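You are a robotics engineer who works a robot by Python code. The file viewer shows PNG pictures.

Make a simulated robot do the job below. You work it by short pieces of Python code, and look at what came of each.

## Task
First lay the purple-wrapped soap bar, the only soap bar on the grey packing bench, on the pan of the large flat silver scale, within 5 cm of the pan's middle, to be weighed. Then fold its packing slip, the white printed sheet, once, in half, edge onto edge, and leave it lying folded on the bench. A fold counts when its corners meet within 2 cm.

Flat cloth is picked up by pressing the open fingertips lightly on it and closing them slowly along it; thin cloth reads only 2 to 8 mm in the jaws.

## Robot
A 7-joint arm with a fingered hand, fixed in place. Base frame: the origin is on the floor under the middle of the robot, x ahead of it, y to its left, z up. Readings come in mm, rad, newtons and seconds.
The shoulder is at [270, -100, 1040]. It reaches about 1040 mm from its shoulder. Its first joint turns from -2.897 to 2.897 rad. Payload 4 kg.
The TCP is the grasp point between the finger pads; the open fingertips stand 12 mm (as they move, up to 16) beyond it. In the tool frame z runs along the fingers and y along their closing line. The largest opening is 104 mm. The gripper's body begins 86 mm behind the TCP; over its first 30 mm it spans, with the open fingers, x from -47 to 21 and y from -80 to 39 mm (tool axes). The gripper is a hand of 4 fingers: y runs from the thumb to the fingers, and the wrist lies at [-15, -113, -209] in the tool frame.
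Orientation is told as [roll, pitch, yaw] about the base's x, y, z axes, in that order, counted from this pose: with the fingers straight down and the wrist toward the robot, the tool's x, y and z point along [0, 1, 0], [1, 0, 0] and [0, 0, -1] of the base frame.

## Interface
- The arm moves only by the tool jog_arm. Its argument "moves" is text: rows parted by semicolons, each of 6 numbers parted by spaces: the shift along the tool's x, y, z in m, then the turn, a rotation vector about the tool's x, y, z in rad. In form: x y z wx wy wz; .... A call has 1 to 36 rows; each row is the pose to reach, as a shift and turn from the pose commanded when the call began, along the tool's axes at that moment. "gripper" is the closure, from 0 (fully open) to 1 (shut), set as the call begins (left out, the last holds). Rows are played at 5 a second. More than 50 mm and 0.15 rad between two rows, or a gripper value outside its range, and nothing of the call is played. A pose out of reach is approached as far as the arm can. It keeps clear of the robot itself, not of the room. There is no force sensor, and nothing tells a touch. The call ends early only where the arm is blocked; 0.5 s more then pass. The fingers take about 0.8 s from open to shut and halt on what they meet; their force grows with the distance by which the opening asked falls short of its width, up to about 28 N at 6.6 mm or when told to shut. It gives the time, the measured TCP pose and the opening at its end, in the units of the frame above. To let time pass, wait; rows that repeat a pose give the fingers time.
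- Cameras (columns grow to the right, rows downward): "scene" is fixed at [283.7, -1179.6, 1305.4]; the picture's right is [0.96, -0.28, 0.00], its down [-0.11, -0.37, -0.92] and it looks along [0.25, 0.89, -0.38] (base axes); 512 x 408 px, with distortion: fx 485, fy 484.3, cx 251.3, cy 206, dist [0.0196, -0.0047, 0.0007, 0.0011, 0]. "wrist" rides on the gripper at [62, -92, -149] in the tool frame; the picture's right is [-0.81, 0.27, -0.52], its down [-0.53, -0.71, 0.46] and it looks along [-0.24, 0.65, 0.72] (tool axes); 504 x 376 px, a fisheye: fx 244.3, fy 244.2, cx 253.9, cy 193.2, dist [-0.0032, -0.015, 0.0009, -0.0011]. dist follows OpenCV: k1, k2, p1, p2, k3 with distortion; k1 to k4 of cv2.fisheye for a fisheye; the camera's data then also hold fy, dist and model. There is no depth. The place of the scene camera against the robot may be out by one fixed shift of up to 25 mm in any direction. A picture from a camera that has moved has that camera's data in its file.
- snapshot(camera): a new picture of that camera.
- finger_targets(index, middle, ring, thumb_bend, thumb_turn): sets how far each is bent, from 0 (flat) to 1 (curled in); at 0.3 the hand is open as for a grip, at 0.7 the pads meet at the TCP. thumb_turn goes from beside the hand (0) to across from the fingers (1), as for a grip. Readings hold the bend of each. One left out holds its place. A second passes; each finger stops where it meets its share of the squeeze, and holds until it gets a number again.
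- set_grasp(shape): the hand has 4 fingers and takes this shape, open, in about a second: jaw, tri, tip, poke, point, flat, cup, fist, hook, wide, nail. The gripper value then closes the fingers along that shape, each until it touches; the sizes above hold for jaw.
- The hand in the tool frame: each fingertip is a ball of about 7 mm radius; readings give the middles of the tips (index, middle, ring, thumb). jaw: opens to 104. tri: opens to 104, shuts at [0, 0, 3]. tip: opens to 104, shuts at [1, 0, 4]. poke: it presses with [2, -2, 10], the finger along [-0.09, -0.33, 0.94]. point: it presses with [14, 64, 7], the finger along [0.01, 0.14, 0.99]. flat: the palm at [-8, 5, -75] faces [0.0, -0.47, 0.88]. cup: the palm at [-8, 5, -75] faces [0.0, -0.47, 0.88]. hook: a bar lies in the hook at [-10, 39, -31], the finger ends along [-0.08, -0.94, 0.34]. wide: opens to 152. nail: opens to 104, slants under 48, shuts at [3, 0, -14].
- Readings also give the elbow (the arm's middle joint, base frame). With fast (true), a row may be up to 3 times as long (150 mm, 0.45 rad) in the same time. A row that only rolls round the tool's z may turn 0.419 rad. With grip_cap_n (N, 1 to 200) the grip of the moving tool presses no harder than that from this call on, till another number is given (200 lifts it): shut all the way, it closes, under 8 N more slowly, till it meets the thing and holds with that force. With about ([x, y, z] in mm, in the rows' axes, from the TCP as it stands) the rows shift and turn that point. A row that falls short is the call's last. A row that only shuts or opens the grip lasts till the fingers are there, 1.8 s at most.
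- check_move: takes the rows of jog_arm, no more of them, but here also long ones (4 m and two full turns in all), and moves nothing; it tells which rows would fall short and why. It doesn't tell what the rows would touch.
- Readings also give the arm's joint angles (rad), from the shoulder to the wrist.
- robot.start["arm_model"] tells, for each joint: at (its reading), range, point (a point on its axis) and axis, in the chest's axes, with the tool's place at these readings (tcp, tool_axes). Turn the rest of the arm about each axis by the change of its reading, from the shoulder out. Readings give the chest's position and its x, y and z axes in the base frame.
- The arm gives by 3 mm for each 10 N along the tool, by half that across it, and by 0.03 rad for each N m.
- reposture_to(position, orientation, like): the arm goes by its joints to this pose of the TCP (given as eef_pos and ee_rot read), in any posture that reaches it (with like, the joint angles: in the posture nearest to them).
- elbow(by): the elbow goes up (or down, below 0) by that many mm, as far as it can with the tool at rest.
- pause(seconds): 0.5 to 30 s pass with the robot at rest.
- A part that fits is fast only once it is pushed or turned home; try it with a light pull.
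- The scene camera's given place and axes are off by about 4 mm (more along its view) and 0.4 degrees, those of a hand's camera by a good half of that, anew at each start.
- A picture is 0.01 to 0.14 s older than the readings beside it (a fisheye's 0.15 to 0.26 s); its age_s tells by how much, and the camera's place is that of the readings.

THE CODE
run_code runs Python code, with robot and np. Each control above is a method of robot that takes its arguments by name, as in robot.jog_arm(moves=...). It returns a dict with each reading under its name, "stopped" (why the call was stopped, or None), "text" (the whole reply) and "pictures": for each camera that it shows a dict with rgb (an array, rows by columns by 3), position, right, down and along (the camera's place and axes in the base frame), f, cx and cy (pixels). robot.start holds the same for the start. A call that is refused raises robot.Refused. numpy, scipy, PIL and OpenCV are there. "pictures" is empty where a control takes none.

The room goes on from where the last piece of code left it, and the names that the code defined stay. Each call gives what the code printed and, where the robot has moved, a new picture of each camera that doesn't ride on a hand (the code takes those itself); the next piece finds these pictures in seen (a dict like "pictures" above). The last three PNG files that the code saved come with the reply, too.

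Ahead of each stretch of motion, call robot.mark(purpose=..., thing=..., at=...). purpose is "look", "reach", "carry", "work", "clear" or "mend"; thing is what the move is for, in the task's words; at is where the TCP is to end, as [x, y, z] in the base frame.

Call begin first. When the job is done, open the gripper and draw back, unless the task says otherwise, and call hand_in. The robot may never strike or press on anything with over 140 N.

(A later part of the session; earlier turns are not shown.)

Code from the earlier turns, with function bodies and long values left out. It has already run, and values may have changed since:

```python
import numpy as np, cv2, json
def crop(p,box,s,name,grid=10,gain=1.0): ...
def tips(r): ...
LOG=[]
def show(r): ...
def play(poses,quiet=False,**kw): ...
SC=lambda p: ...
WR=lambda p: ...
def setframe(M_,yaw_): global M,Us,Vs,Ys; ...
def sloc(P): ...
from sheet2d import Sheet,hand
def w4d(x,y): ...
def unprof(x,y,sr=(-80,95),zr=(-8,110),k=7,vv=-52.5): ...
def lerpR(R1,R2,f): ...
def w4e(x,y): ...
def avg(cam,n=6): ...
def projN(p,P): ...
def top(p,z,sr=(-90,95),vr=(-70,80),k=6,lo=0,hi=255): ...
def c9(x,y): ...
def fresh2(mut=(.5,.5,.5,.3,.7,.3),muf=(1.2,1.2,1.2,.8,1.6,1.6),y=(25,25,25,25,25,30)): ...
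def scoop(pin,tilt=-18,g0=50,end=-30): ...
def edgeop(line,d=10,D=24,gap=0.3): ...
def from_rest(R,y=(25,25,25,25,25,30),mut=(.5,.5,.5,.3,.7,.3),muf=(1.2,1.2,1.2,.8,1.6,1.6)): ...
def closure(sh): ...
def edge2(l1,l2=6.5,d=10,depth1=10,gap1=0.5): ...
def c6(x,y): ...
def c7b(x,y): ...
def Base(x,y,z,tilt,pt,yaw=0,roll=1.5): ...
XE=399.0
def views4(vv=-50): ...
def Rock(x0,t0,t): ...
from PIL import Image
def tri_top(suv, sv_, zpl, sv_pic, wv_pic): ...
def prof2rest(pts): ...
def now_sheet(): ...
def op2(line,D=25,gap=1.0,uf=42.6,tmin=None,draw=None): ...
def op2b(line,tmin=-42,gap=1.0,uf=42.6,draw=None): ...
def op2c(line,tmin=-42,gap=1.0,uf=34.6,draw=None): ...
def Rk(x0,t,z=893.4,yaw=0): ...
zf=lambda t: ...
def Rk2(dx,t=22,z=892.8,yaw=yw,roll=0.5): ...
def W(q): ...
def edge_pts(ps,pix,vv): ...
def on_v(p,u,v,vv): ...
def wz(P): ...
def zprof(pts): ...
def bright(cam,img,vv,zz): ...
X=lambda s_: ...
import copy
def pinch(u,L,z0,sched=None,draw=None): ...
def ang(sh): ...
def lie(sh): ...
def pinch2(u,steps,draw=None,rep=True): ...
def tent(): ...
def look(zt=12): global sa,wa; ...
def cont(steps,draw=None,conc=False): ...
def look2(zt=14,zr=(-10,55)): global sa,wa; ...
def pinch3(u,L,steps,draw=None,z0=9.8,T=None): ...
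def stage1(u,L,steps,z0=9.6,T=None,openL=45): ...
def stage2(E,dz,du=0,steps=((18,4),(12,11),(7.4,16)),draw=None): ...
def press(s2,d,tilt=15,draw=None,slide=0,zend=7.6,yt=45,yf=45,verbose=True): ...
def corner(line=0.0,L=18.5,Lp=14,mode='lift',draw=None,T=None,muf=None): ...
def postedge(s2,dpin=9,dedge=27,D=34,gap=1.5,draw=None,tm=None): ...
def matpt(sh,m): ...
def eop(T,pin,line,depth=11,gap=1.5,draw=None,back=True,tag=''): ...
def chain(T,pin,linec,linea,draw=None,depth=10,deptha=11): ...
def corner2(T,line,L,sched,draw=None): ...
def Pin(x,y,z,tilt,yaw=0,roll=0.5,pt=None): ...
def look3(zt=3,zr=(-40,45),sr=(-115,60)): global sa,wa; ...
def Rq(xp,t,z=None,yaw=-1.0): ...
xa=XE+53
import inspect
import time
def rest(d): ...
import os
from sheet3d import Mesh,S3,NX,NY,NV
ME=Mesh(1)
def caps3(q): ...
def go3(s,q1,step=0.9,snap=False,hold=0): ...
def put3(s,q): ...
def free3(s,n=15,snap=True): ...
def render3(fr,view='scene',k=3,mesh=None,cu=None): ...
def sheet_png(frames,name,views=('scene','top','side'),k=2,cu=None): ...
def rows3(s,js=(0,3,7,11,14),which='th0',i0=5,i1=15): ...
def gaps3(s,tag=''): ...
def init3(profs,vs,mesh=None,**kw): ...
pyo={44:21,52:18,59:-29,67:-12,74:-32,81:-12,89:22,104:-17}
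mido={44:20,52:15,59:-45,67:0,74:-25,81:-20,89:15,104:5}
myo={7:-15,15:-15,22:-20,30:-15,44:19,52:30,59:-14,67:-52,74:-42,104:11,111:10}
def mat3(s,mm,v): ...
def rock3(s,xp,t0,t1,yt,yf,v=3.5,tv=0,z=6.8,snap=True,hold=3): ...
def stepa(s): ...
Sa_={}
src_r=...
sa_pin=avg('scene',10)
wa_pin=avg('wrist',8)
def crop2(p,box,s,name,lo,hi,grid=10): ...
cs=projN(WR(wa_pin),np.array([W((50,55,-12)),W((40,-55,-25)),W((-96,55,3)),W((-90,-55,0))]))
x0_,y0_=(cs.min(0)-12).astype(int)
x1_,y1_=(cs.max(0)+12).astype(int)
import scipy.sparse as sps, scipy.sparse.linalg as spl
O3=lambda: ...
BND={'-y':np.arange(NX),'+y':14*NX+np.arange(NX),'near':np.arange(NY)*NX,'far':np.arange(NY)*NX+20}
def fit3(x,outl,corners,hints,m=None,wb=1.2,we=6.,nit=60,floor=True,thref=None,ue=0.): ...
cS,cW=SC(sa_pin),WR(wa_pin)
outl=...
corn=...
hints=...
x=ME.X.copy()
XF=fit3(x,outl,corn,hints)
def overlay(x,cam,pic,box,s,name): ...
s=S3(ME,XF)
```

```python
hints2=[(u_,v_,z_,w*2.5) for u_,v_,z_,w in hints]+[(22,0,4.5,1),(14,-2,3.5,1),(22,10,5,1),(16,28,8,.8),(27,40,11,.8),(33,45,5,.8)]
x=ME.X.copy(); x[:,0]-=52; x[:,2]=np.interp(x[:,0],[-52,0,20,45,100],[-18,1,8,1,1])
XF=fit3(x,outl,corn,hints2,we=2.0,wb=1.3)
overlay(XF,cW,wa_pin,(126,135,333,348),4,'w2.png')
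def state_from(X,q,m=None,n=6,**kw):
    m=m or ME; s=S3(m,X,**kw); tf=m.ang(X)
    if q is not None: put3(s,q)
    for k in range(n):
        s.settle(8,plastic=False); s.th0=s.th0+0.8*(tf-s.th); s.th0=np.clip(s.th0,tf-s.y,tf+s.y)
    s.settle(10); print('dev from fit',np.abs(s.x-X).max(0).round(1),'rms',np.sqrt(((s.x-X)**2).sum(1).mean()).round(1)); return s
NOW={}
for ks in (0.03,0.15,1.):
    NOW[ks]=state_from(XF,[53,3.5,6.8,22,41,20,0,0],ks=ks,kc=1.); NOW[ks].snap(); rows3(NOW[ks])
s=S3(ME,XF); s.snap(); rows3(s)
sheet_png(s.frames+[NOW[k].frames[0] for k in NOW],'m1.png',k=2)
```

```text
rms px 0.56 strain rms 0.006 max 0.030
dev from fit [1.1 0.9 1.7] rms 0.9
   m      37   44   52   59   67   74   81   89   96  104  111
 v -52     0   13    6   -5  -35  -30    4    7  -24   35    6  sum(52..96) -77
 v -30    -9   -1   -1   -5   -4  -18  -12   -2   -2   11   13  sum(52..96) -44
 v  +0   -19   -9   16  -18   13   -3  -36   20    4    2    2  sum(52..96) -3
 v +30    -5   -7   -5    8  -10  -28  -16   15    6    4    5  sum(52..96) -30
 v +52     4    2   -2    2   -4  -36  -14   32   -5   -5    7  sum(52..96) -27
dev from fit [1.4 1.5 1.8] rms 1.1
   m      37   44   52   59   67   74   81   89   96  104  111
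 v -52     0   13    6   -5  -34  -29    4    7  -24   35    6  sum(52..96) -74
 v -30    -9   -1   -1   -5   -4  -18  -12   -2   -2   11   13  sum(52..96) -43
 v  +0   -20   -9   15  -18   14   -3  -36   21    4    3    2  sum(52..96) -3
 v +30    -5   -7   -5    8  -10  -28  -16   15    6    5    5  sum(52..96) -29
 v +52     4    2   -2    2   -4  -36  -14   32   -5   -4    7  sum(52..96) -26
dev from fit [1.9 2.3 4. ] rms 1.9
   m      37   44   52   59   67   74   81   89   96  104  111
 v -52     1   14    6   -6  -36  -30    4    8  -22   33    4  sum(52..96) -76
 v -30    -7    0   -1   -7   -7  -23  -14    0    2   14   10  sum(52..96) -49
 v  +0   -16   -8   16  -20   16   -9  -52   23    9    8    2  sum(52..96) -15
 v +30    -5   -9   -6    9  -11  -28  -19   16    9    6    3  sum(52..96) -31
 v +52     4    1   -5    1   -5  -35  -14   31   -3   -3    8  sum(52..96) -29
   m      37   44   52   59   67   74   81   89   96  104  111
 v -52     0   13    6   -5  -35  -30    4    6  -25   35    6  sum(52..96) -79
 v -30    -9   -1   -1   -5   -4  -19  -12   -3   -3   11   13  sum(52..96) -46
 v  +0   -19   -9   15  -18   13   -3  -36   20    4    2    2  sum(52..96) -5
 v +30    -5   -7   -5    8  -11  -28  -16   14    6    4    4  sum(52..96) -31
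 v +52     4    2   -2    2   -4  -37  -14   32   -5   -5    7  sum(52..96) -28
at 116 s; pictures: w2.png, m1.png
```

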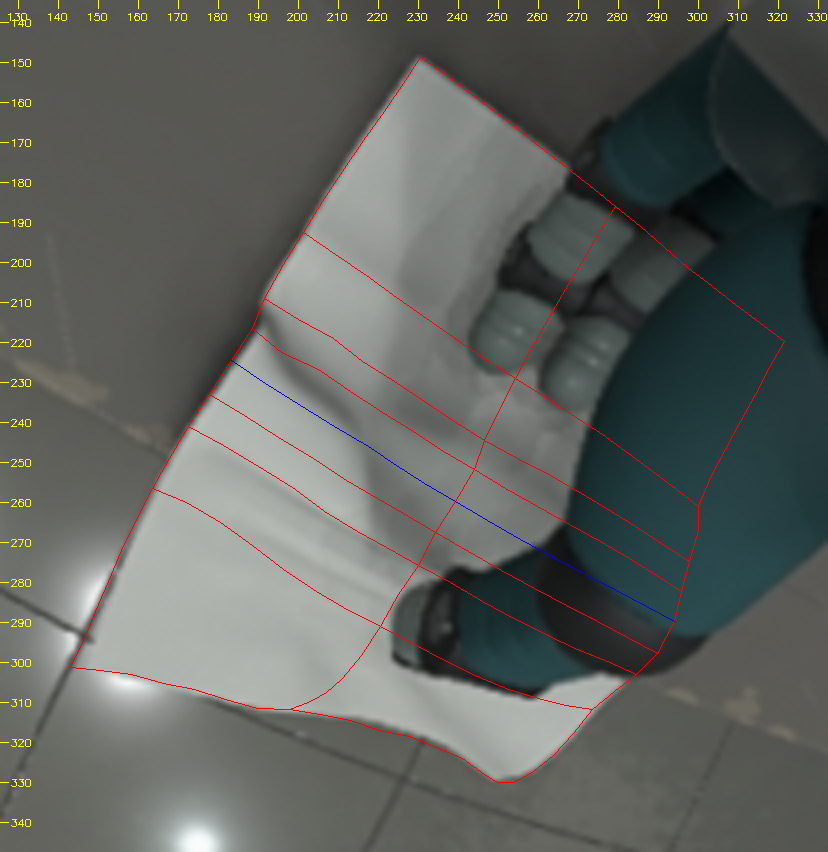

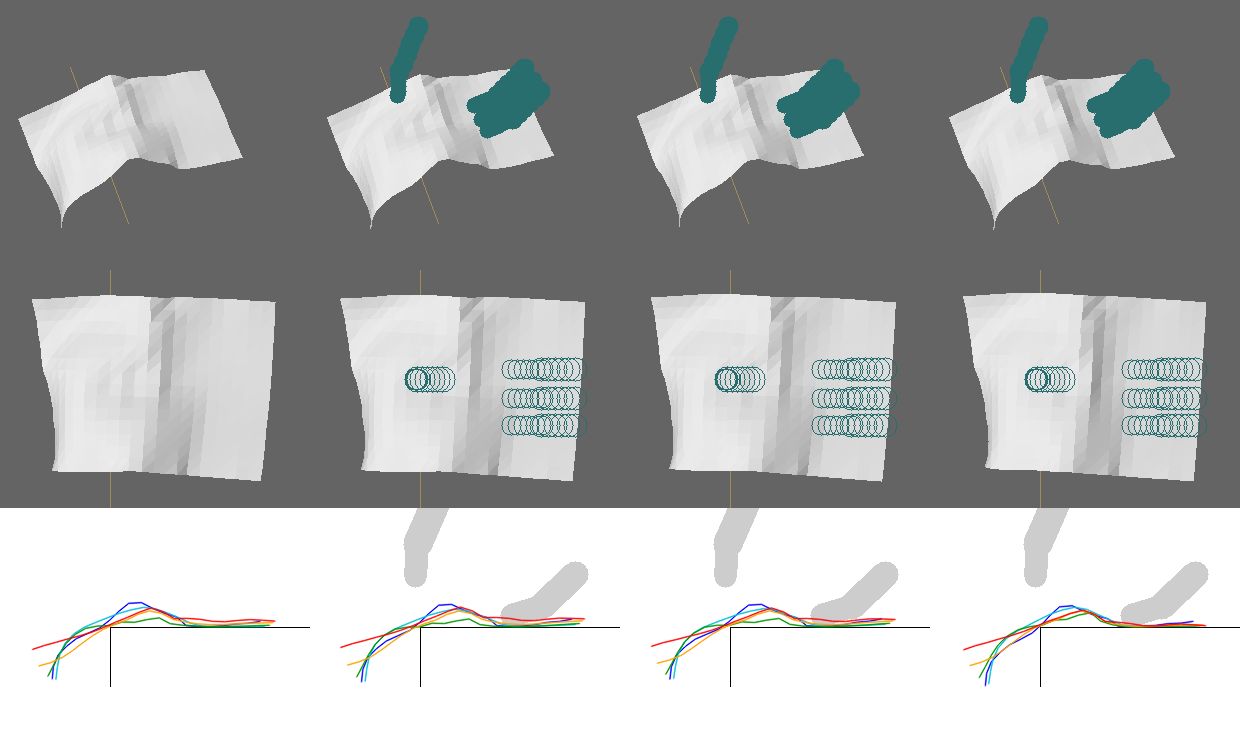

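```python
def where3(s,u,v):
    mm=np.arange(40,140,0.25); P=np.array([mat3(s,a,np.clip(v,-50,50)) for a in mm]); return mm[np.argmin(abs(P[:,0]-u))]
def qdiag(Lk,w,v,tv=0,yaw=0):
    H=hand([0,0,-45,Lk,Lk]); c=(H[0]+H[4])/2; f=w*(-1+1j)/np.sqrt(2)+H[4]-c
    return [f.real,v,f.imag,-45,Lk,Lk,tv,yaw]
def lie3(s):
    s=copy.deepcopy(s); G=s.grid(); P=G[:,12:].reshape(-1,3); c=P.mean(0); n=np.linalg.svd(P-c)[2][2]
    if n@(G[:,:8].reshape(-1,3).mean(0)-c)<0: n=-n
    a=(G[:,11]-G[:,20]).mean(0); a-=n*(a@n); a/=np.linalg.norm(a); R_=np.array([a,np.cross(n,a),n])
    s.x=(s.x-G[:,10].mean(0))@R_.T; s.x[:,2]+=0.6-s.x[:,2].min(); s.v*=0; s.ue=-1e4; s.caps=np.zeros((0,7)); s.settle(25); s.snap(); gaps3(s,'  lying'); return s
def corner3(s0,L=21,sched=((17,0),(14,5),(11,12),(7.2,20)),yaw=3,verbose=True,v=None):
    s=copy.deepcopy(s0); s.frames=[]; d=2*L/np.sqrt(2)-7; xp=d+7.4; v=s.q[1]
    go3(s,[s.q[0]+0.9,v,6.8,30,L,s.q[5],0,0],step=2); go3(s,[s.q[0],v,6.8,30,L,L,0,0]); go3(s,[xp+0.9,v,6.8,30,L,L,0,yaw],hold=3,snap=True)
    # keep the sheet where it is, square the hand
    go3(s,[xp+0.9,v,6.8,30,L,L,0,yaw])
    for t in np.linspace(30,-45,8)[1:]: go3(s,[xp+6.3*np.radians(t-22),v,6.8,t,L,L,0,yaw])
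    s.settle(3); s.snap(); print('pin mat',where3(s,d,v),'edge mat',[where3(s,0,a) for a in (-45,0,45)])
    w0=np.sqrt(2)*6.8
    for Lk,off in sched: go3(s,qdiag(Lk,w0-Lk+off,v,0,yaw),step=0.6,snap=True,hold=2)
    go3(s,qdiag(sched[-1][0],75,v,0,yaw),step=1.8,hold=3); 
    if verbose: rows3(s)
    return lie3(s)
CR={}
for ks in (0.03,0.15,1.):
    t0=time.time(); CR[ks]=corner3(NOW[ks]); rows3(CR[ks]); print(ks,time.time()-t0)
for k,n in zip(CR,('m1.png','m2.png','m3.png')): sheet_png(CR[k].frames,n,k=2,views=('scene','side'))
```

```text
pin mat 99.0 edge mat [np.float64(77.5), np.float64(75.25), np.float64(76.5)]
   m      37   44   52   59   67   74   81   89   96  104  111
 v -52     1   12   -2  -22  -61  -97  -11    0  -27   36   10  sum(52..96) -219
 v -30    -6    1   -3  -17  -29 -100  -27   -9   -6    9   16  sum(52..96) -192
 v  +0   -17   -4   27   -1    0 -146  -55   22    6    2    5  sum(52..96) -147
 v +30    -1   -3   -1    9  -19 -120  -41    2    2    4    2  sum(52..96) -166
 v +52     6    6    2    3  -13 -109  -39   15  -14   -9    5  sum(52..96) -155
  lying gap -y 57.5 +y 90.6 [[35.0, -4.0, 46.0], [52.0, -10.0, 73.0]] h 74
   m      37   44   52   59   67   74   81   89   96  104  111
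 v -52    -1   12    4  -12  -48  -82   -2    2  -27   35    8  sum(52..96) -164
 v -30    -9   -2   -3   -9  -12  -80  -15   -7   -7    8   14  sum(52..96) -132
 v  +0   -18   -8   17  -17   19 -101  -34   21    3   -1    3  sum(52..96) -93
 v +30    -4   -6   -4    7  -13  -98  -21   12    4    4    1  sum(52..96) -112
 v +52     5    4   -1    2   -9  -96  -25   28   -7   -6    5  sum(52..96) -108
0.03 9.413691282272339
pin mat 99.25 edge mat [np.float64(77.5), np.float64(75.25), np.float64(40.25)]
   m      37   44   52   59   67   74   81   89   96  104  111
 v -52     2   14    0  -22  -61 -105  -11    1  -27   39   11  sum(52..96) -224
 v -30    -5    2   -2  -16  -30 -107  -26   -8   -6   10   17  sum(52..96) -194
 v  +0   -16   -3   25   -5   -1 -153  -44   22    7    3    4  sum(52..96) -149
 v +30    -2   -3   -1    8  -22 -124  -39    5    3    5    2  sum(52..96) -170
 v +52     6    6    1    2  -16 -118  -36   17  -12   -8    6  sum(52..96) -161
  lying gap -y 26.6 +y 64.2 [[15.0, -6.0, 21.0], [19.0, -13.0, 60.0]] h 61
   m      37   44   52   59   67   74   81   89   96  104  111
 v -52     0   14    3  -16  -55  -93   -5    1  -29   33    7  sum(52..96) -193
 v -30    -9   -2   -3  -11  -17  -90  -19   -9  -10    5   12  sum(52..96) -158
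 v  +0   -18   -8   16  -18   15 -114  -34   18    1   -3   -1  sum(52..96) -116
 v +30    -4   -6   -5    5  -17 -106  -24   10    2    2   -2  sum(52..96) -135
 v +52     4    4   -1    0  -12 -106  -27   26  -10   -9    3  sum(52..96) -130
0.15 8.780948877334595
pin mat 99.5 edge mat [np.float64(77.0), np.float64(74.75), np.float64(75.75)]
   m      37   44   52   59   67   74   81   89   96  104  111
 v -52     2   15    3  -22  -62 -102  -13    1  -29   40   11  sum(52..96) -224
 v -30    -5    2   -1  -15  -33 -107  -26   -6   -5   11   18  sum(52..96) -194
 v  +0   -15   -3   18   -6    4 -157  -41   22    9    1    6  sum(52..96) -150
 v +30    -4   -5   -2    7  -27 -123  -40   10    6    5    2  sum(52..96) -169
 v +52     5    5    0    0  -20 -122  -34   20  -10   -7    7  sum(52..96) -164
  lying gap -y 12.6 +y 45.4 [[9.0, -8.0, -1.0], [3.0, -14.0, 43.0]] h 46
   m      37   44   52   59   67   74   81   89   96  104  111
 v -52     1   15    3  -17  -62 -101   -7    2  -28   31    4  sum(52..96) -209
 v -30    -9   -1   -2  -13  -23  -91  -22   -9  -11    3    8  sum(52..96) -172
 v  +0   -18   -9   16  -19   17 -122  -40   21    3   -7   -6  sum(52..96) -123
 v +30    -4   -9   -9    3  -22 -107  -27   12    3    1   -3  sum(52..96) -147
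 v +52     4    2   -4   -4  -18 -111  -32   33   -8  -10    3  sum(52..96) -144
1.0 9.1845383644104
at 116 s; pictures: none, as the robot has not moved
```

```python
print(os.getcwd())
sheet_png(CR[0.15].frames,'m1.png',k=2,views=('scene','side'))
print(Image.open('m1.png').size)
```

```text
/workdir/runs/start0
(2170, 508)
at 116 s; pictures: none, as the robot has not moved
```

```python
def sheet_png(frames,name,views=('scene','side'),k=2,cu=None,nc=4):
    cols=[]
    for f in frames:
        x,c,ue=f
        if ue<-500:
            sh=np.array([45-x[:,0].mean(),0,0]); c=c.copy()
            if len(c): c[:,:3]+=sh; c[:,3:6]+=sh
            f=(x+sh,c,ue)
        cols.append(np.vstack([render3(f,v,k,cu=25 if ue>-500 else 45) for v in views]))
    while len(cols)%nc and len(cols)>nc: cols.append(cols[0]*0)
    Image.fromarray(np.vstack([np.hstack(cols[i:i+nc]) for i in range(0,len(cols),nc)])).save(name)
sheet_png(CR[0.15].frames,'m1.png')
```

```text
at 116 s; pictures: m1.png
```

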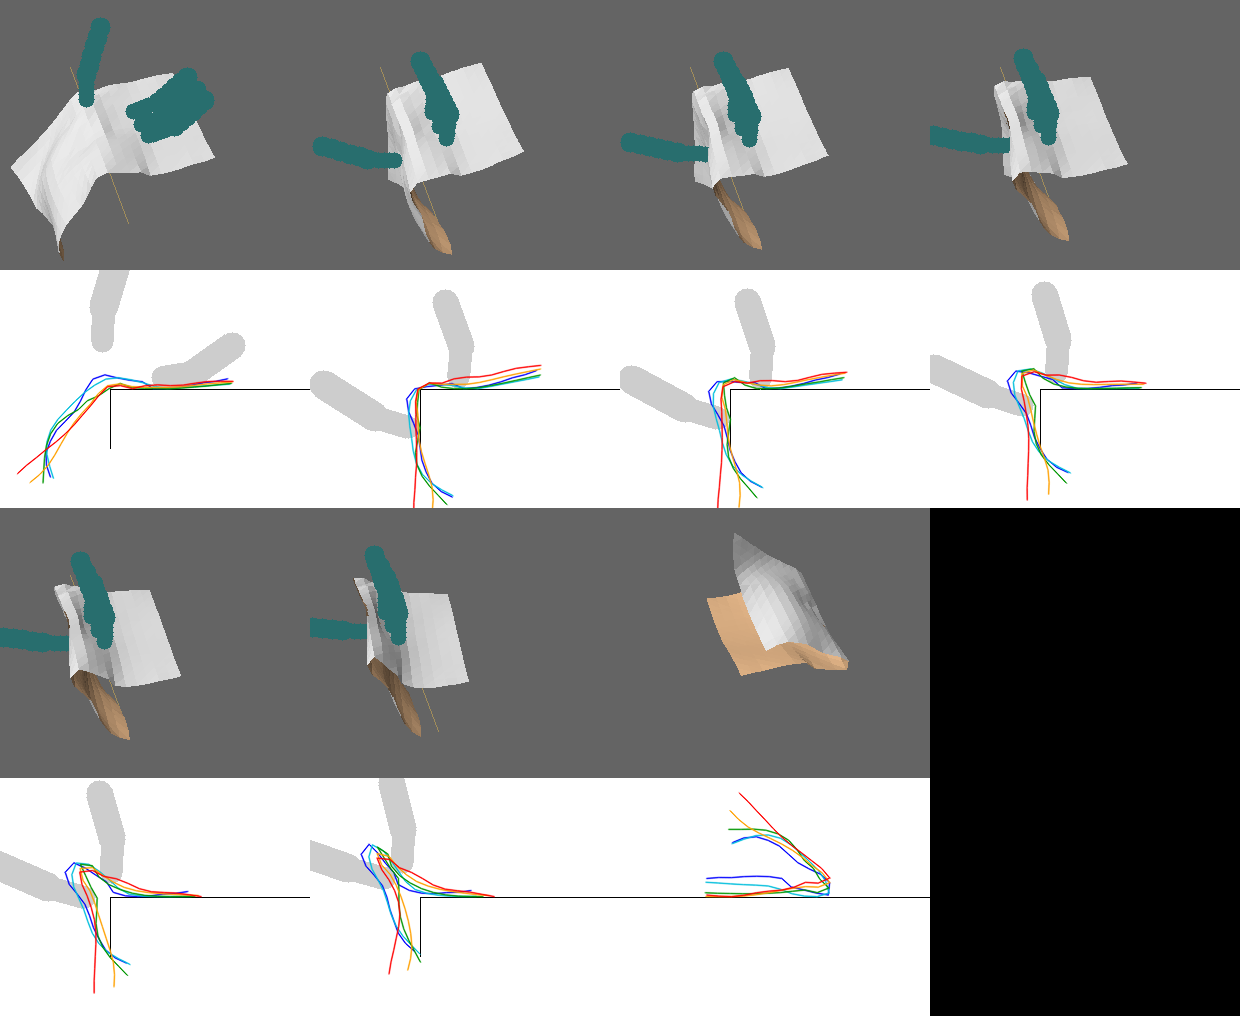

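```python
def press3(s0,spots,tilt=15,zend=7.6,verbose=True,yt=55,yf=30,slide=0):
    s=copy.deepcopy(s0); s.frames=[]
    for d,v in spots:
        G=s.grid(); j=int(np.clip(round((v+52.5)/7.5),0,14)); um=G[j,7:14,0].max(); vv=G[j,10,1]
        put3(s,[um-d,vv,40,tilt,yt,yf,0,0]); 
        go3(s,[um-d,vv,22,tilt,yt,yf,0,0],step=1.5); go3(s,[um-d,vv,zend,tilt,yt,yf,0,0],step=0.6,hold=3,snap=True)
        if slide: go3(s,[um-d+slide,vv,zend,tilt,yt,yf,0,0],step=0.6,snap=True)
        go3(s,[um-d+slide,vv,35,tilt,yt,yf,0,0],step=1.5); free3(s,12); gaps3(s,'  press %d %d'%(d,v))
    if verbose: rows3(s)
    return s
PR={}
for ks in CR:
    print(ks); PR[ks]=press3(CR[ks],[(7,-22),(6,36)])
sheet_png(PR[0.15].frames+PR[1.].frames,'m1.png')
```

```text
0.03
  press 7 -22 gap -y 5.9 +y 52.1 [[5.0, -2.0, 2.0], [10.0, -13.0, 50.0]] h 51
  press 6 36 gap -y 6.2 +y 35.1 [[5.0, -1.0, 4.0], [5.0, -8.0, 34.0]] h 35
   m      37   44   52   59   67   74   81   89   96  104  111
 v -52     0   13    5   -8  -45 -136   -1    3  -28   34    8  sum(52..96) -209
 v -30    -9   -2   -2   -7   -6 -135  -13   -6   -8    7   14  sum(52..96) -177
 v  +0   -17   -7   17  -18   12 -137  -41   19    2   -2    3  sum(52..96) -144
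 v +30    -3   -5   -4    7  -12 -144  -20   10    2    2   -1  sum(52..96) -159
 v +52     5    4    0    3   -7 -146  -23   26   -8   -7    4  sum(52..96) -154
0.15
  press 7 -22 gap -y 6.1 +y 46.6 [[5.0, -2.0, 3.0], [8.0, -10.0, 45.0]] h 46
  press 6 36 gap -y 6.6 +y 34.4 [[5.0, -2.0, 4.0], [5.0, -8.0, 33.0]] h 35
   m      37   44   52   59   67   74   81   89   96  104  111
 v -52     0   14    6  -10  -49 -133    0    3  -28   34    8  sum(52..96) -210
 v -30    -8    0   -1   -7   -8 -135  -13   -6   -8    7   13  sum(52..96) -177
 v  +0   -16   -6   17  -17   11 -140  -37   19    3   -1    1  sum(52..96) -144
 v +30    -3   -4   -3    7  -13 -144  -20   11    3    3   -1  sum(52..96) -160
 v +52     5    5    0    3   -8 -145  -23   25   -7   -7    4  sum(52..96) -155
1.0
  press 7 -22 gap -y 7.2 +y 39.2 [[5.0, -4.0, 3.0], [3.0, -12.0, 37.0]] h 40
  press 6 36 gap -y 6.8 +y 32.3 [[5.0, -3.0, 3.0], [5.0, -7.0, 31.0]] h 33
   m      37   44   52   59   67   74   81   89   96  104  111
 v -52     2   16    5   -6  -50 -134   -1    4  -26   32    5  sum(52..96) -207
 v -30    -8    1    1   -6  -12 -128  -16   -6   -8    6   10  sum(52..96) -175
 v  +0   -15   -7   17  -17   16 -142  -39   23    5   -5   -3  sum(52..96) -136
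 v +30    -4   -5   -4    6  -18 -139  -22   13    5    3   -1  sum(52..96) -159
 v +52     5    4   -1    1  -13 -143  -22   25   -5   -7    5  sum(52..96) -156
at 116 s; pictures: m1.png
```

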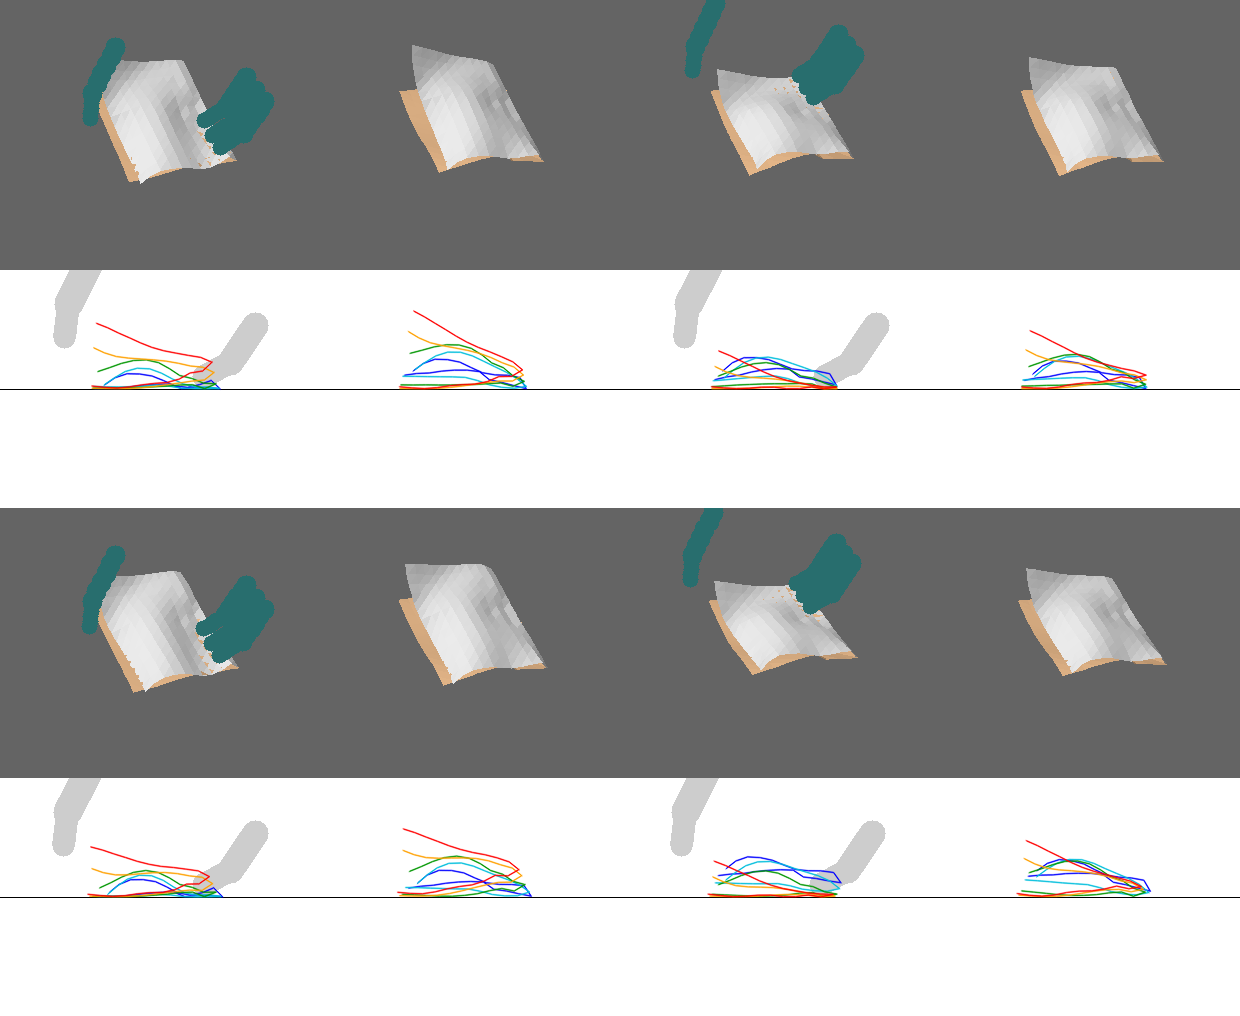

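```python
for r in LOG:
    if r.get('shape')=='fingers' and r['bend'][4]<0.97: print(r['t'],r['bend'],r['fingertips'][3])
def pass2(s0,tv,tmin=-18,yt=41,dx=0):
    s=copy.deepcopy(s0); s.frames=[]
    go3(s,[53,3.5,6.8,22,yt,20,tv,0],step=3)
    if dx: go3(s,[53+dx,3.5,6.8,22,yt,20,tv,0])
    rock3(s,53+dx,22,tmin,yt,20,tv=tv); G=s.grid(); print('loaded',G[[0,7,14],0].round(0).tolist(),s.caps[6,:3].round(1))
    rock3(s,53+dx,tmin,22,yt,20,tv=tv,hold=8); G=s.grid(); print('after',G[[0,7,14],0].round(0).tolist(),'far',G[[0,14],20].round(0).tolist())
    go3(s,[53+dx,3.5,6.8,22,41,20,0,0],step=3); return s
print(NOW[0.15].grid()[[0,7,14],0].round(0).tolist())
P2={}
for ks in (0.03,0.15,1.):
    P2[ks]=pass2(NOW[ks],33); rows3(P2[ks],i0=3,i1=13)
sheet_png(P2[0.15].frames+P2[1.].frames,'m1.png')
```

```text
72.9 [0.66, 0.66, 0.65, 0.5, 0.81] [31.3, -41.6, 0.2]
75.6 [0.65, 0.66, 0.65, 0.49, 0.74] [40.0, -41.2, -3.1]
78.2 [0.66, 0.66, 0.65, 0.49, 0.74] [40.0, -41.2, -3.1]
[[-36.0, -46.0, -31.0], [-38.0, 6.0, -28.0], [-47.0, 54.0, -11.0]]
loaded [[-15.0, -52.0, -40.0], [-14.0, -1.0, -44.0], [-28.0, 49.0, -43.0]] [ -9.6  39.  -11.5]
after [[-34.0, -48.0, -32.0], [-37.0, 4.0, -30.0], [-48.0, 52.0, -13.0]] far [[89.0, -53.0, 5.0], [96.0, 52.0, 5.0]]
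   m      22   30   37   44   52   59   67   74   81   89   96
 v -52    -9  -13    0   13    6   -5  -35  -30    4    7  -24  sum(52..96) -77
 v -30   -17  -16   -9   -1   -1   -5   -4  -19  -12   -2   -2  sum(52..96) -45
 v  +0   -11  -16  -19   -9   15  -18   13   -3  -36   20    4  sum(52..96) -4
 v +30     3   -1   -4   -7   -7    8  -10  -28  -16   15    6  sum(52..96) -32
 v +52    -1    3    4    3   -5    3   -4  -36  -14   32   -5  sum(52..96) -29
loaded [[-14.0, -48.0, -43.0], [-10.0, 3.0, -45.0], [-24.0, 53.0, -41.0]] [ -9.6  39.  -11.5]
after [[-35.0, -47.0, -31.0], [-38.0, 5.0, -28.0], [-47.0, 54.0, -12.0]] far [[89.0, -54.0, 5.0], [97.0, 51.0, 5.0]]
   m      22   30   37   44   52   59   67   74   81   89   96
 v -52    -9  -13    0   13    6   -5  -35  -29    4    7  -24  sum(52..96) -75
 v -30   -17  -16   -9   -1   -1   -5   -4  -18  -12   -2   -2  sum(52..96) -43
 v  +0   -11  -16  -20   -9   15  -18   14   -3  -36   21    4  sum(52..96) -3
 v +30     3   -1   -4   -7   -7    9  -10  -28  -16   15    6  sum(52..96) -31
 v +52    -1    3    4    3   -5    3   -4  -36  -14   32   -5  sum(52..96) -28
loaded [[-12.0, -49.0, -42.0], [-5.0, 3.0, -44.0], [-19.0, 53.0, -43.0]] [ -9.6  39.  -11.5]
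after [[-31.0, -47.0, -35.0], [-34.0, 5.0, -32.0], [-45.0, 54.0, -17.0]] far [[90.0, -53.0, 4.0], [96.0, 52.0, 1.0]]
   m      22   30   37   44   52   59   67   74   81   89   96
 v -52    -9  -13    1   14    6   -6  -37  -29    3    8  -22  sum(52..96) -77
 v -30   -17  -15   -8   -1   -1   -7   -7  -23  -14    1    2  sum(52..96) -50
 v  +0   -12  -15  -16   -9   16  -20   16   -9  -52   23    9  sum(52..96) -17
 v +30     3   -1   -5  -11   -8    8  -12  -28  -19   16    9  sum(52..96) -33
 v +52    -1    3    4   -1   -6    0   -6  -35  -15   31   -3  sum(52..96) -32
at 116 s; pictures: m1.png
```

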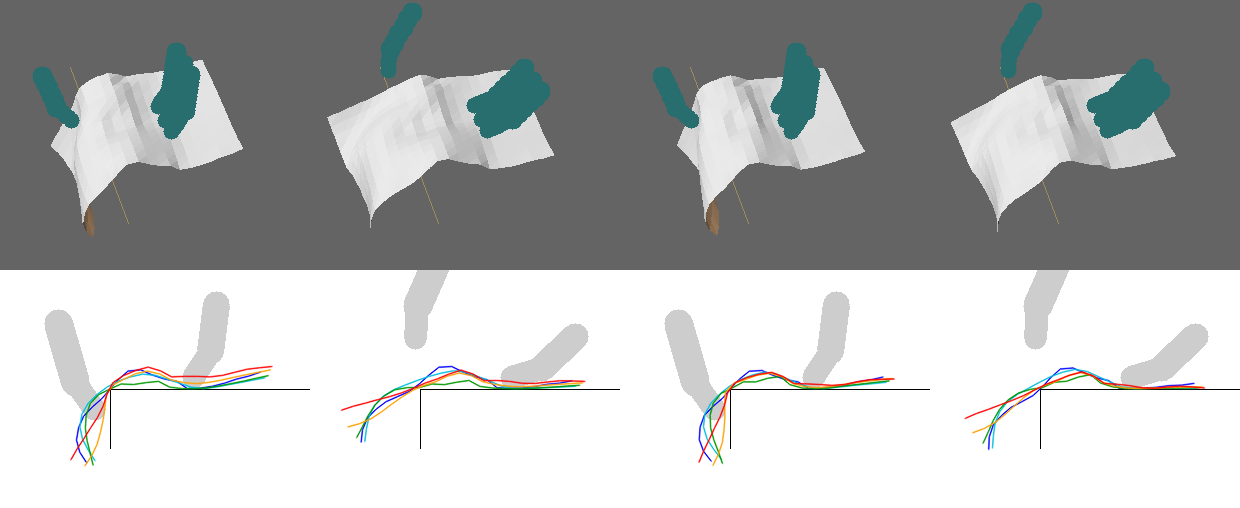

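```python
def lift3(s):
    q=s.q.copy(); q[2]=25; go3(s,q,step=1.0); free3(s,20)
def curl3(s0,line,v=36,L=14,tmin=-45,extra=0.,yaw=0):
    s=copy.deepcopy(s0); s.frames=[]
    du=-mat3(s,line,v)[0]; q=s.q.copy(); q[0]+=du; go3(s,q,hold=2); lift3(s)
    D=2*L; d=D*np.cos(np.radians(tmin))-7-extra; xp=d+6.3*np.radians(22-tmin)
    put3(s,[xp+6.3*np.radians(10-22),v,25,10,L,L,0,yaw]); go3(s,[s.q[0],v,6.8,10,L,L,0,yaw],hold=2)
    for t in np.linspace(10,tmin,6)[1:]: go3(s,[xp+6.3*np.radians(t-22),v,6.8,t,L,L,0,yaw])
    s.settle(3); s.snap()
    for t in np.linspace(tmin,10,6)[1:]: go3(s,[xp+6.3*np.radians(t-22),v,6.8,t,L,L,0,yaw],step=1.3)
    lift3(s); G=s.grid(); print('du %.0f'%du,'after',(G[[0,7,14],0]-[du,0,0]).round(0).tolist(),'far',(G[[0,14],20]-[du,0,0]).round(0).tolist()); return s
s=copy.deepcopy(NOW[0.15]); lift3(s); print('free now',s.grid()[[0,7,14],0].round(0).tolist())
CU={}
for line in (30,37,45):
    for ks in (0.15,1.):
        CU[line,ks]=curl3(NOW[ks],line); rows3(CU[line,ks],i0=2,i1=12,js=(7,11,14))
sheet_png(CU[30,.15].frames[1:]+CU[37,.15].frames[1:]+CU[45,.15].frames[1:]+CU[45,1.].frames[1:],'m1.png')
```

```text
free now [[-23.0, -58.0, -43.0], [-32.0, -7.0, -45.0], [-51.0, 41.0, -37.0]]
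du 16 after [[-35.0, -49.0, -27.0], [-38.0, 3.0, -27.0], [-50.0, 53.0, -16.0]] far [[85.0, -52.0, 4.0], [92.0, 53.0, 3.0]]
   m      15   22   30   37   44   52   59   67   74   81   89
 v  +0    -7  -13  -19  -25  -10   16  -18   14   -3  -36   20  sum(52..96) -4
 v +30    11    8   -7  -35    1    0   10   -9  -28  -15   15  sum(52..96) -20
 v +52     2    2    0  -25    7    3    5   -3  -37  -14   33  sum(52..96) -16
du 15 after [[-5.0, -52.0, -61.0], [-9.0, -1.0, -66.0], [-28.0, 47.0, -73.0]] far [[57.0, -40.0, 2.0], [49.0, 61.0, 26.0]]
   m      15   22   30   37   44   52   59   67   74   81   89
 v  +0    -6  -12  -14  -15   -8   17  -21    6  -19  -48   19  sum(52..96) -43
 v +30    10    3   -1   -3   -5   -4    8  -30  -35  -14   10  sum(52..96) -62
 v +52     1   -1    3    4    4   -1    2  -21  -44  -17   29  sum(52..96) -58
du 10 after [[-31.0, -49.0, -30.0], [-33.0, 3.0, -30.0], [-46.0, 52.0, -19.0]] far [[88.0, -52.0, 4.0], [94.0, 53.0, 3.0]]
   m      15   22   30   37   44   52   59   67   74   81   89
 v  +0    -7  -13  -19  -26  -12   15  -18   14   -3  -36   20  sum(52..96) -5
 v +30    11    5    5  -29  -19    2   11   -9  -27  -15   15  sum(52..96) -16
 v +52     2    0    8  -17  -13    5    7   -2  -37  -14   33  sum(52..96) -11
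du 10 after [[3.0, -54.0, -62.0], [-1.0, -2.0, -68.0], [-20.0, 45.0, -75.0]] far [[62.0, -41.0, 3.0], [53.0, 60.0, 27.0]]
   m      15   22   30   37   44   52   59   67   74   81   89
 v  +0    -6  -12  -14  -14   -7   16  -22   14  -17  -58   20  sum(52..96) -44
 v +30    10    3   -1   -3   -5   -4    8  -13  -47  -24   13  sum(52..96) -62
 v +52     1   -1    3    4    4   -1    3   -8  -54  -10   13  sum(52..96) -60
du 4 after [[-25.0, -53.0, -34.0], [-31.0, -2.0, -37.0], [-47.0, 47.0, -28.0]] far [[89.0, -49.0, 3.0], [91.0, 56.0, 2.0]]
   m      15   22   30   37   44   52   59   67   74   81   89
 v  +0    -6  -11  -16  -21  -13   10  -20   14   -4  -37   19  sum(52..96) -15
 v +30    10    3    0   -2   -7  -35   13   -8  -20  -17   14  sum(52..96) -48
 v +52     1   -1    4    6    5  -36    8   -2  -23  -18   31  sum(52..96) -45
du 3 after [[9.0, -56.0, -62.0], [6.0, -4.0, -68.0], [-13.0, 44.0, -75.0]] far [[68.0, -44.0, 3.0], [60.0, 57.0, 27.0]]
   m      15   22   30   37   44   52   59   67   74   81   89
 v  +0    -6  -12  -14  -15   -7   16  -22   14  -17  -58   20  sum(52..96) -44
 v +30    10    3   -1   -3   -5   -4    8  -15  -45  -24   13  sum(52..96) -62
 v +52     1   -1    3    4    4   -1    3   -7  -54  -11   12  sum(52..96) -59
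at 116 s; pictures: m1.png
```

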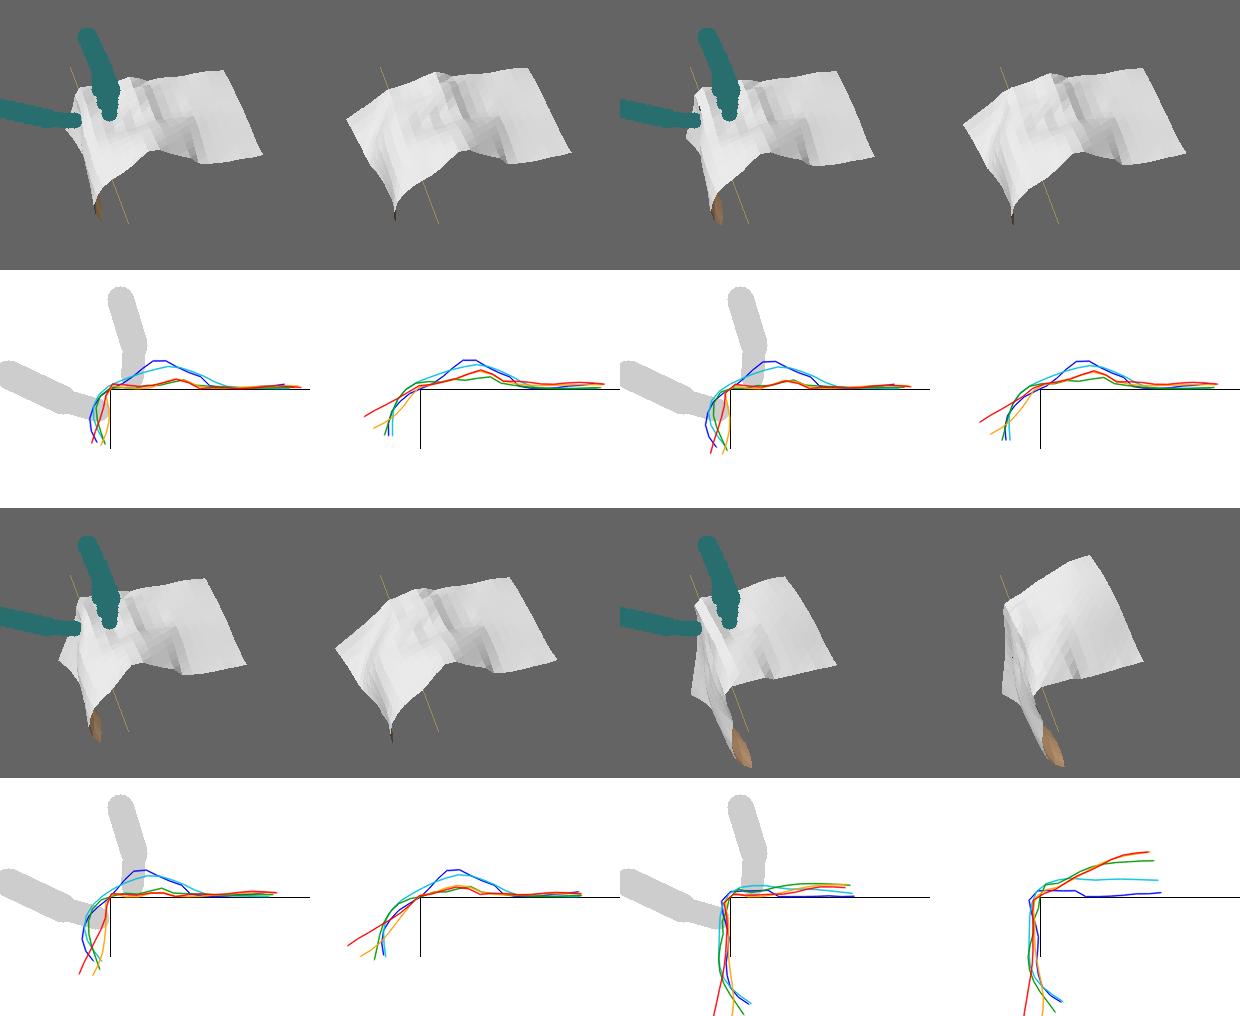

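```python
def pass3(s0,tv,dx,d_touch,d_end,pen=0.4,verbose=True):
    s=copy.deepcopy(s0); s.frames=[]; xp=53+dx
    def cfg(depth,ut):
        # thumb centre at (ut,-depth)
        t=-20
        for _ in range(4):
            uf=xp+6.3*np.radians(t-22); t=-np.degrees(np.arctan2(6.8+depth,uf-ut))+0.5
        return [uf,3.5,6.8,t,np.hypot(6.8+depth,uf-ut)-20,20,tv,0]
    qa=cfg(d_touch,-7.6+pen); yt=qa[4]
    go3(s,[53,3.5,6.8,22,yt,20,tv,0],step=3); go3(s,[xp,3.5,6.8,22,yt,20,tv,0])
    rock3(s,xp,22,qa[3],yt,20,tv=tv,snap=False,hold=0)
    for d in np.linspace(d_touch,d_end,4)[1:]: go3(s,cfg(d,-7.6+pen))
    s.settle(2); s.snap(); qe=s.q.copy(); F=s.F.round(2)
    go3(s,cfg(d_end,-10)); rock3(s,xp,s.q[3],22,s.q[4],20,tv=tv,hold=8); G=s.grid()
    print('dx',dx,'touch',d_touch,'end',d_end,'yt %.0f tilt %.0f'%(yt,qe[3]),'F',F[[0,2,6]],'after',(G[[0,7,14],0]-[dx,0,0]).round(0).tolist(),'far',(G[[0,14],20]-[dx,0,0]).round(0).tolist())
    go3(s,[xp,3.5,6.8,22,41,20,0,0],step=3); return s
P3={}
for ks in (0.15,1.):
    for key in ((0,8,10),(0,6,20),(8,8,10),(8,6,20),(-6,8,16)):
        P3[key,ks]=pass3(NOW[ks],33,*key)
sheet_png(P3[(0,8,10),.15].frames+P3[(0,6,20),.15].frames+P3[(8,6,20),.15].frames+P3[(0,6,20),1.].frames,'m1.png')
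```

```text
dx 0 touch 8 end 10 yt 38 tilt -16 F [0.16 0.09 0.12] after [[-31.0, -49.0, -34.0], [-34.0, 3.0, -33.0], [-46.0, 51.0, -19.0]] far [[90.0, -53.0, 5.0], [95.0, 52.0, 4.0]]
dx 0 touch 6 end 20 yt 38 tilt -25 F [0.17 0.11 0.05] after [[-30.0, -50.0, -34.0], [-34.0, 2.0, -33.0], [-46.0, 51.0, -20.0]] far [[90.0, -52.0, 5.0], [95.0, 53.0, 4.0]]
dx 8 touch 8 end 10 yt 46 tilt -14 F [0.15 0.09 0.13] after [[-35.0, -48.0, -28.0], [-39.0, 4.0, -26.0], [-49.0, 52.0, -9.0]] far [[90.0, -53.0, 5.0], [95.0, 52.0, 4.0]]
dx 8 touch 6 end 20 yt 46 tilt -22 F [0.16 0.1  0.05] after [[-35.0, -49.0, -28.0], [-38.0, 3.0, -26.0], [-49.0, 52.0, -10.0]] far [[90.0, -53.0, 5.0], [95.0, 52.0, 4.0]]
dx -6 touch 8 end 16 yt 32 tilt -24 F [0.17 0.11 0.08] after [[-26.0, -51.0, -39.0], [-30.0, 0.0, -39.0], [-43.0, 49.0, -28.0]] far [[91.0, -52.0, 5.0], [95.0, 53.0, 4.0]]
dx 0 touch 8 end 10 yt 38 tilt -16 F [0.16 0.09 0.21] after [[-25.0, -50.0, -37.0], [-26.0, 2.0, -38.0], [-39.0, 52.0, -29.0]] far [[90.0, -53.0, 4.0], [96.0, 52.0, 1.0]]
dx 0 touch 6 end 20 yt 38 tilt -25 F [0.16 0.11 0.05] after [[-24.0, -51.0, -36.0], [-25.0, 1.0, -38.0], [-39.0, 51.0, -31.0]] far [[91.0, -52.0, 4.0], [95.0, 53.0, 1.0]]
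dx 8 touch 8 end 10 yt 46 tilt -14 F [0.15 0.08 0.19] after [[-32.0, -48.0, -29.0], [-33.0, 4.0, -29.0], [-44.0, 53.0, -18.0]] far [[90.0, -53.0, 4.0], [96.0, 52.0, 1.0]]
dx 8 touch 6 end 20 yt 46 tilt -22 F [0.16 0.09 0.06] after [[-30.0, -50.0, -30.0], [-31.0, 2.0, -30.0], [-44.0, 52.0, -21.0]] far [[90.0, -52.0, 5.0], [95.0, 52.0, 1.0]]
dx -6 touch 8 end 16 yt 32 tilt -24 F [0.17 0.1  0.16] after [[-22.0, -50.0, -42.0], [-24.0, 2.0, -42.0], [-38.0, 52.0, -33.0]] far [[91.0, -52.0, 4.0], [96.0, 52.0, 1.0]]
at 116 s; pictures: m1.png
```

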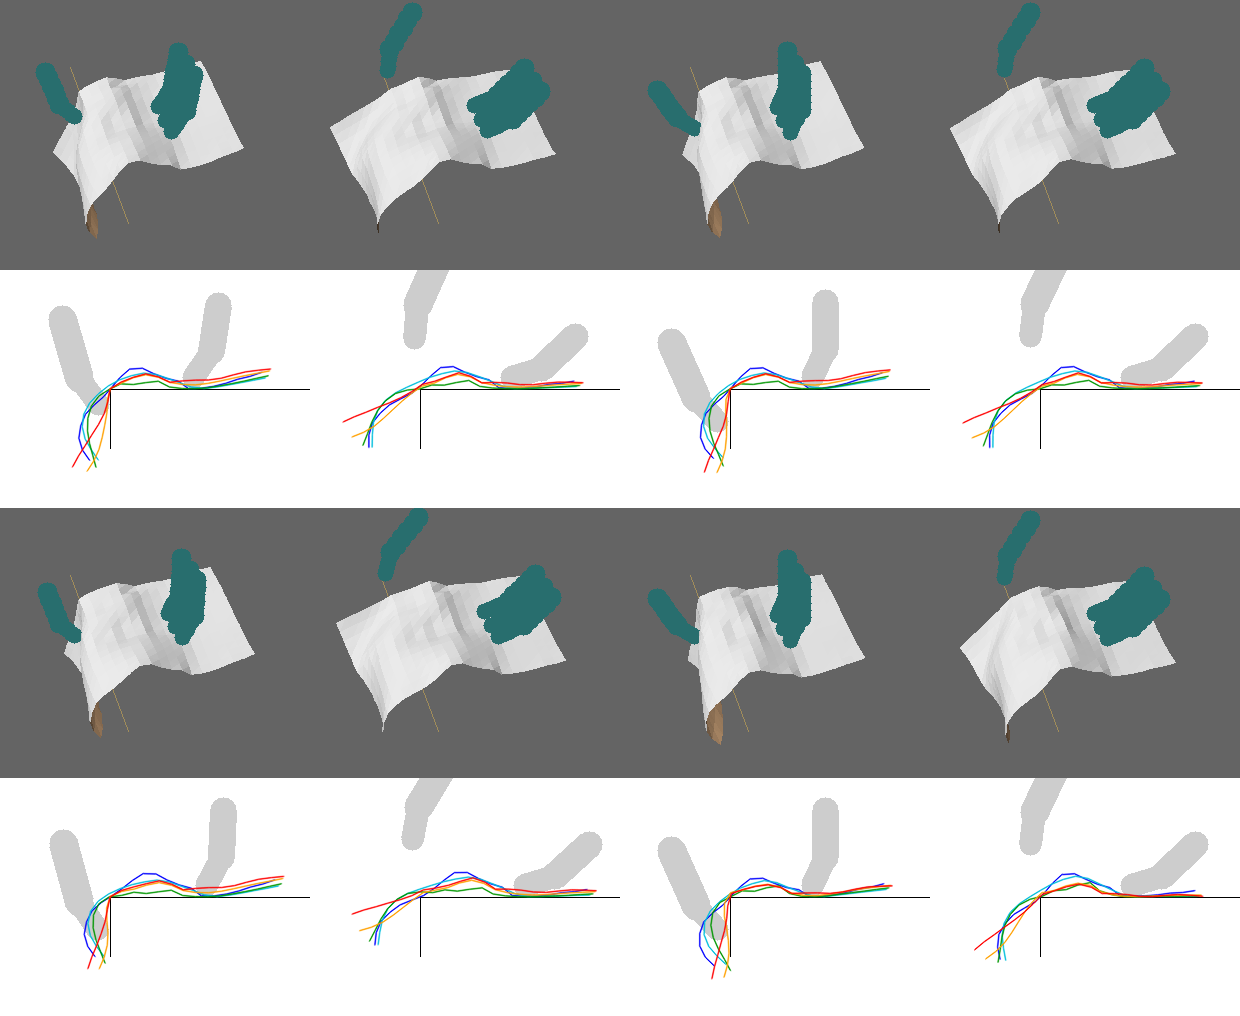

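```python
robot.mark(purpose="work", thing="packing slip", at=list(map(float,Rq(xa,-21)[0])))
r=robot.finger_targets(thumb_bend=0.47,thumb_turn=0.79); LOG.append(r); show(r); print(r['fingertips'])
ps=[Rq(xa,t) for t in (18,12,5,-2,-8)]
r=play(ps); print(r['fingertips']); print([sloc(t) for t in tips(r)])
look3()
```

```text
{'t': 117.4, 'eef_pos': [435.5, -624.3, 905.5], 'ee_rot': [0.004, 0.38, -0.019], 'width': 46.4, 'bend': [0.63, 0.61, 0.6, 0.48, 0.82], 'stopped': None}
 tips [[450.4, -619.0, 896.8], [452.1, -635.6, 895.6], [452.7, -651.3, 897.2], [398.5, -593.9, 919.3]] 
 q [1.271, 0.557, -0.068, 1.792, 0.431, 0.771, -1.614] cmd [ 437.2 -625.1  902.2]
[[5.6, 17.0, 2.6], [-11.0, 19.3, 2.9], [-26.7, 19.5, 1.0], [29.7, -40.0, 1.2]]
{'t': 119.0, 'eef_pos': [428.1, -623.2, 896.3], 'ee_rot': [0.008, -0.142, -0.02], 'width': 56.0, 'bend': [0.54, 0.61, 0.6, 0.49, 0.81], 'stopped': None}
 tips [[455.6, -618.1, 894.7], [447.4, -634.6, 896.1], [447.0, -650.3, 897.9], [389.1, -592.6, 891.0]] 
 q [1.731, 0.623, 0.248, 1.88, 0.922, 0.852, -2.211] cmd [ 430.2 -624.9  892.9]
[[5.6, 26.9, 5.5], [-11.0, 19.3, 2.9], [-26.7, 19.5, 1.0], [29.8, -40.0, -0.1]]
[array([-56.6,  12. ,   4.7]), array([-48.4,  -4.4,   6.1]), array([-48. , -20.1,   7.9]), array([ 9.9, 37.5,  1. ])]
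at 119 s; pictures: scene, c2.png, w2.png, c1.png
```

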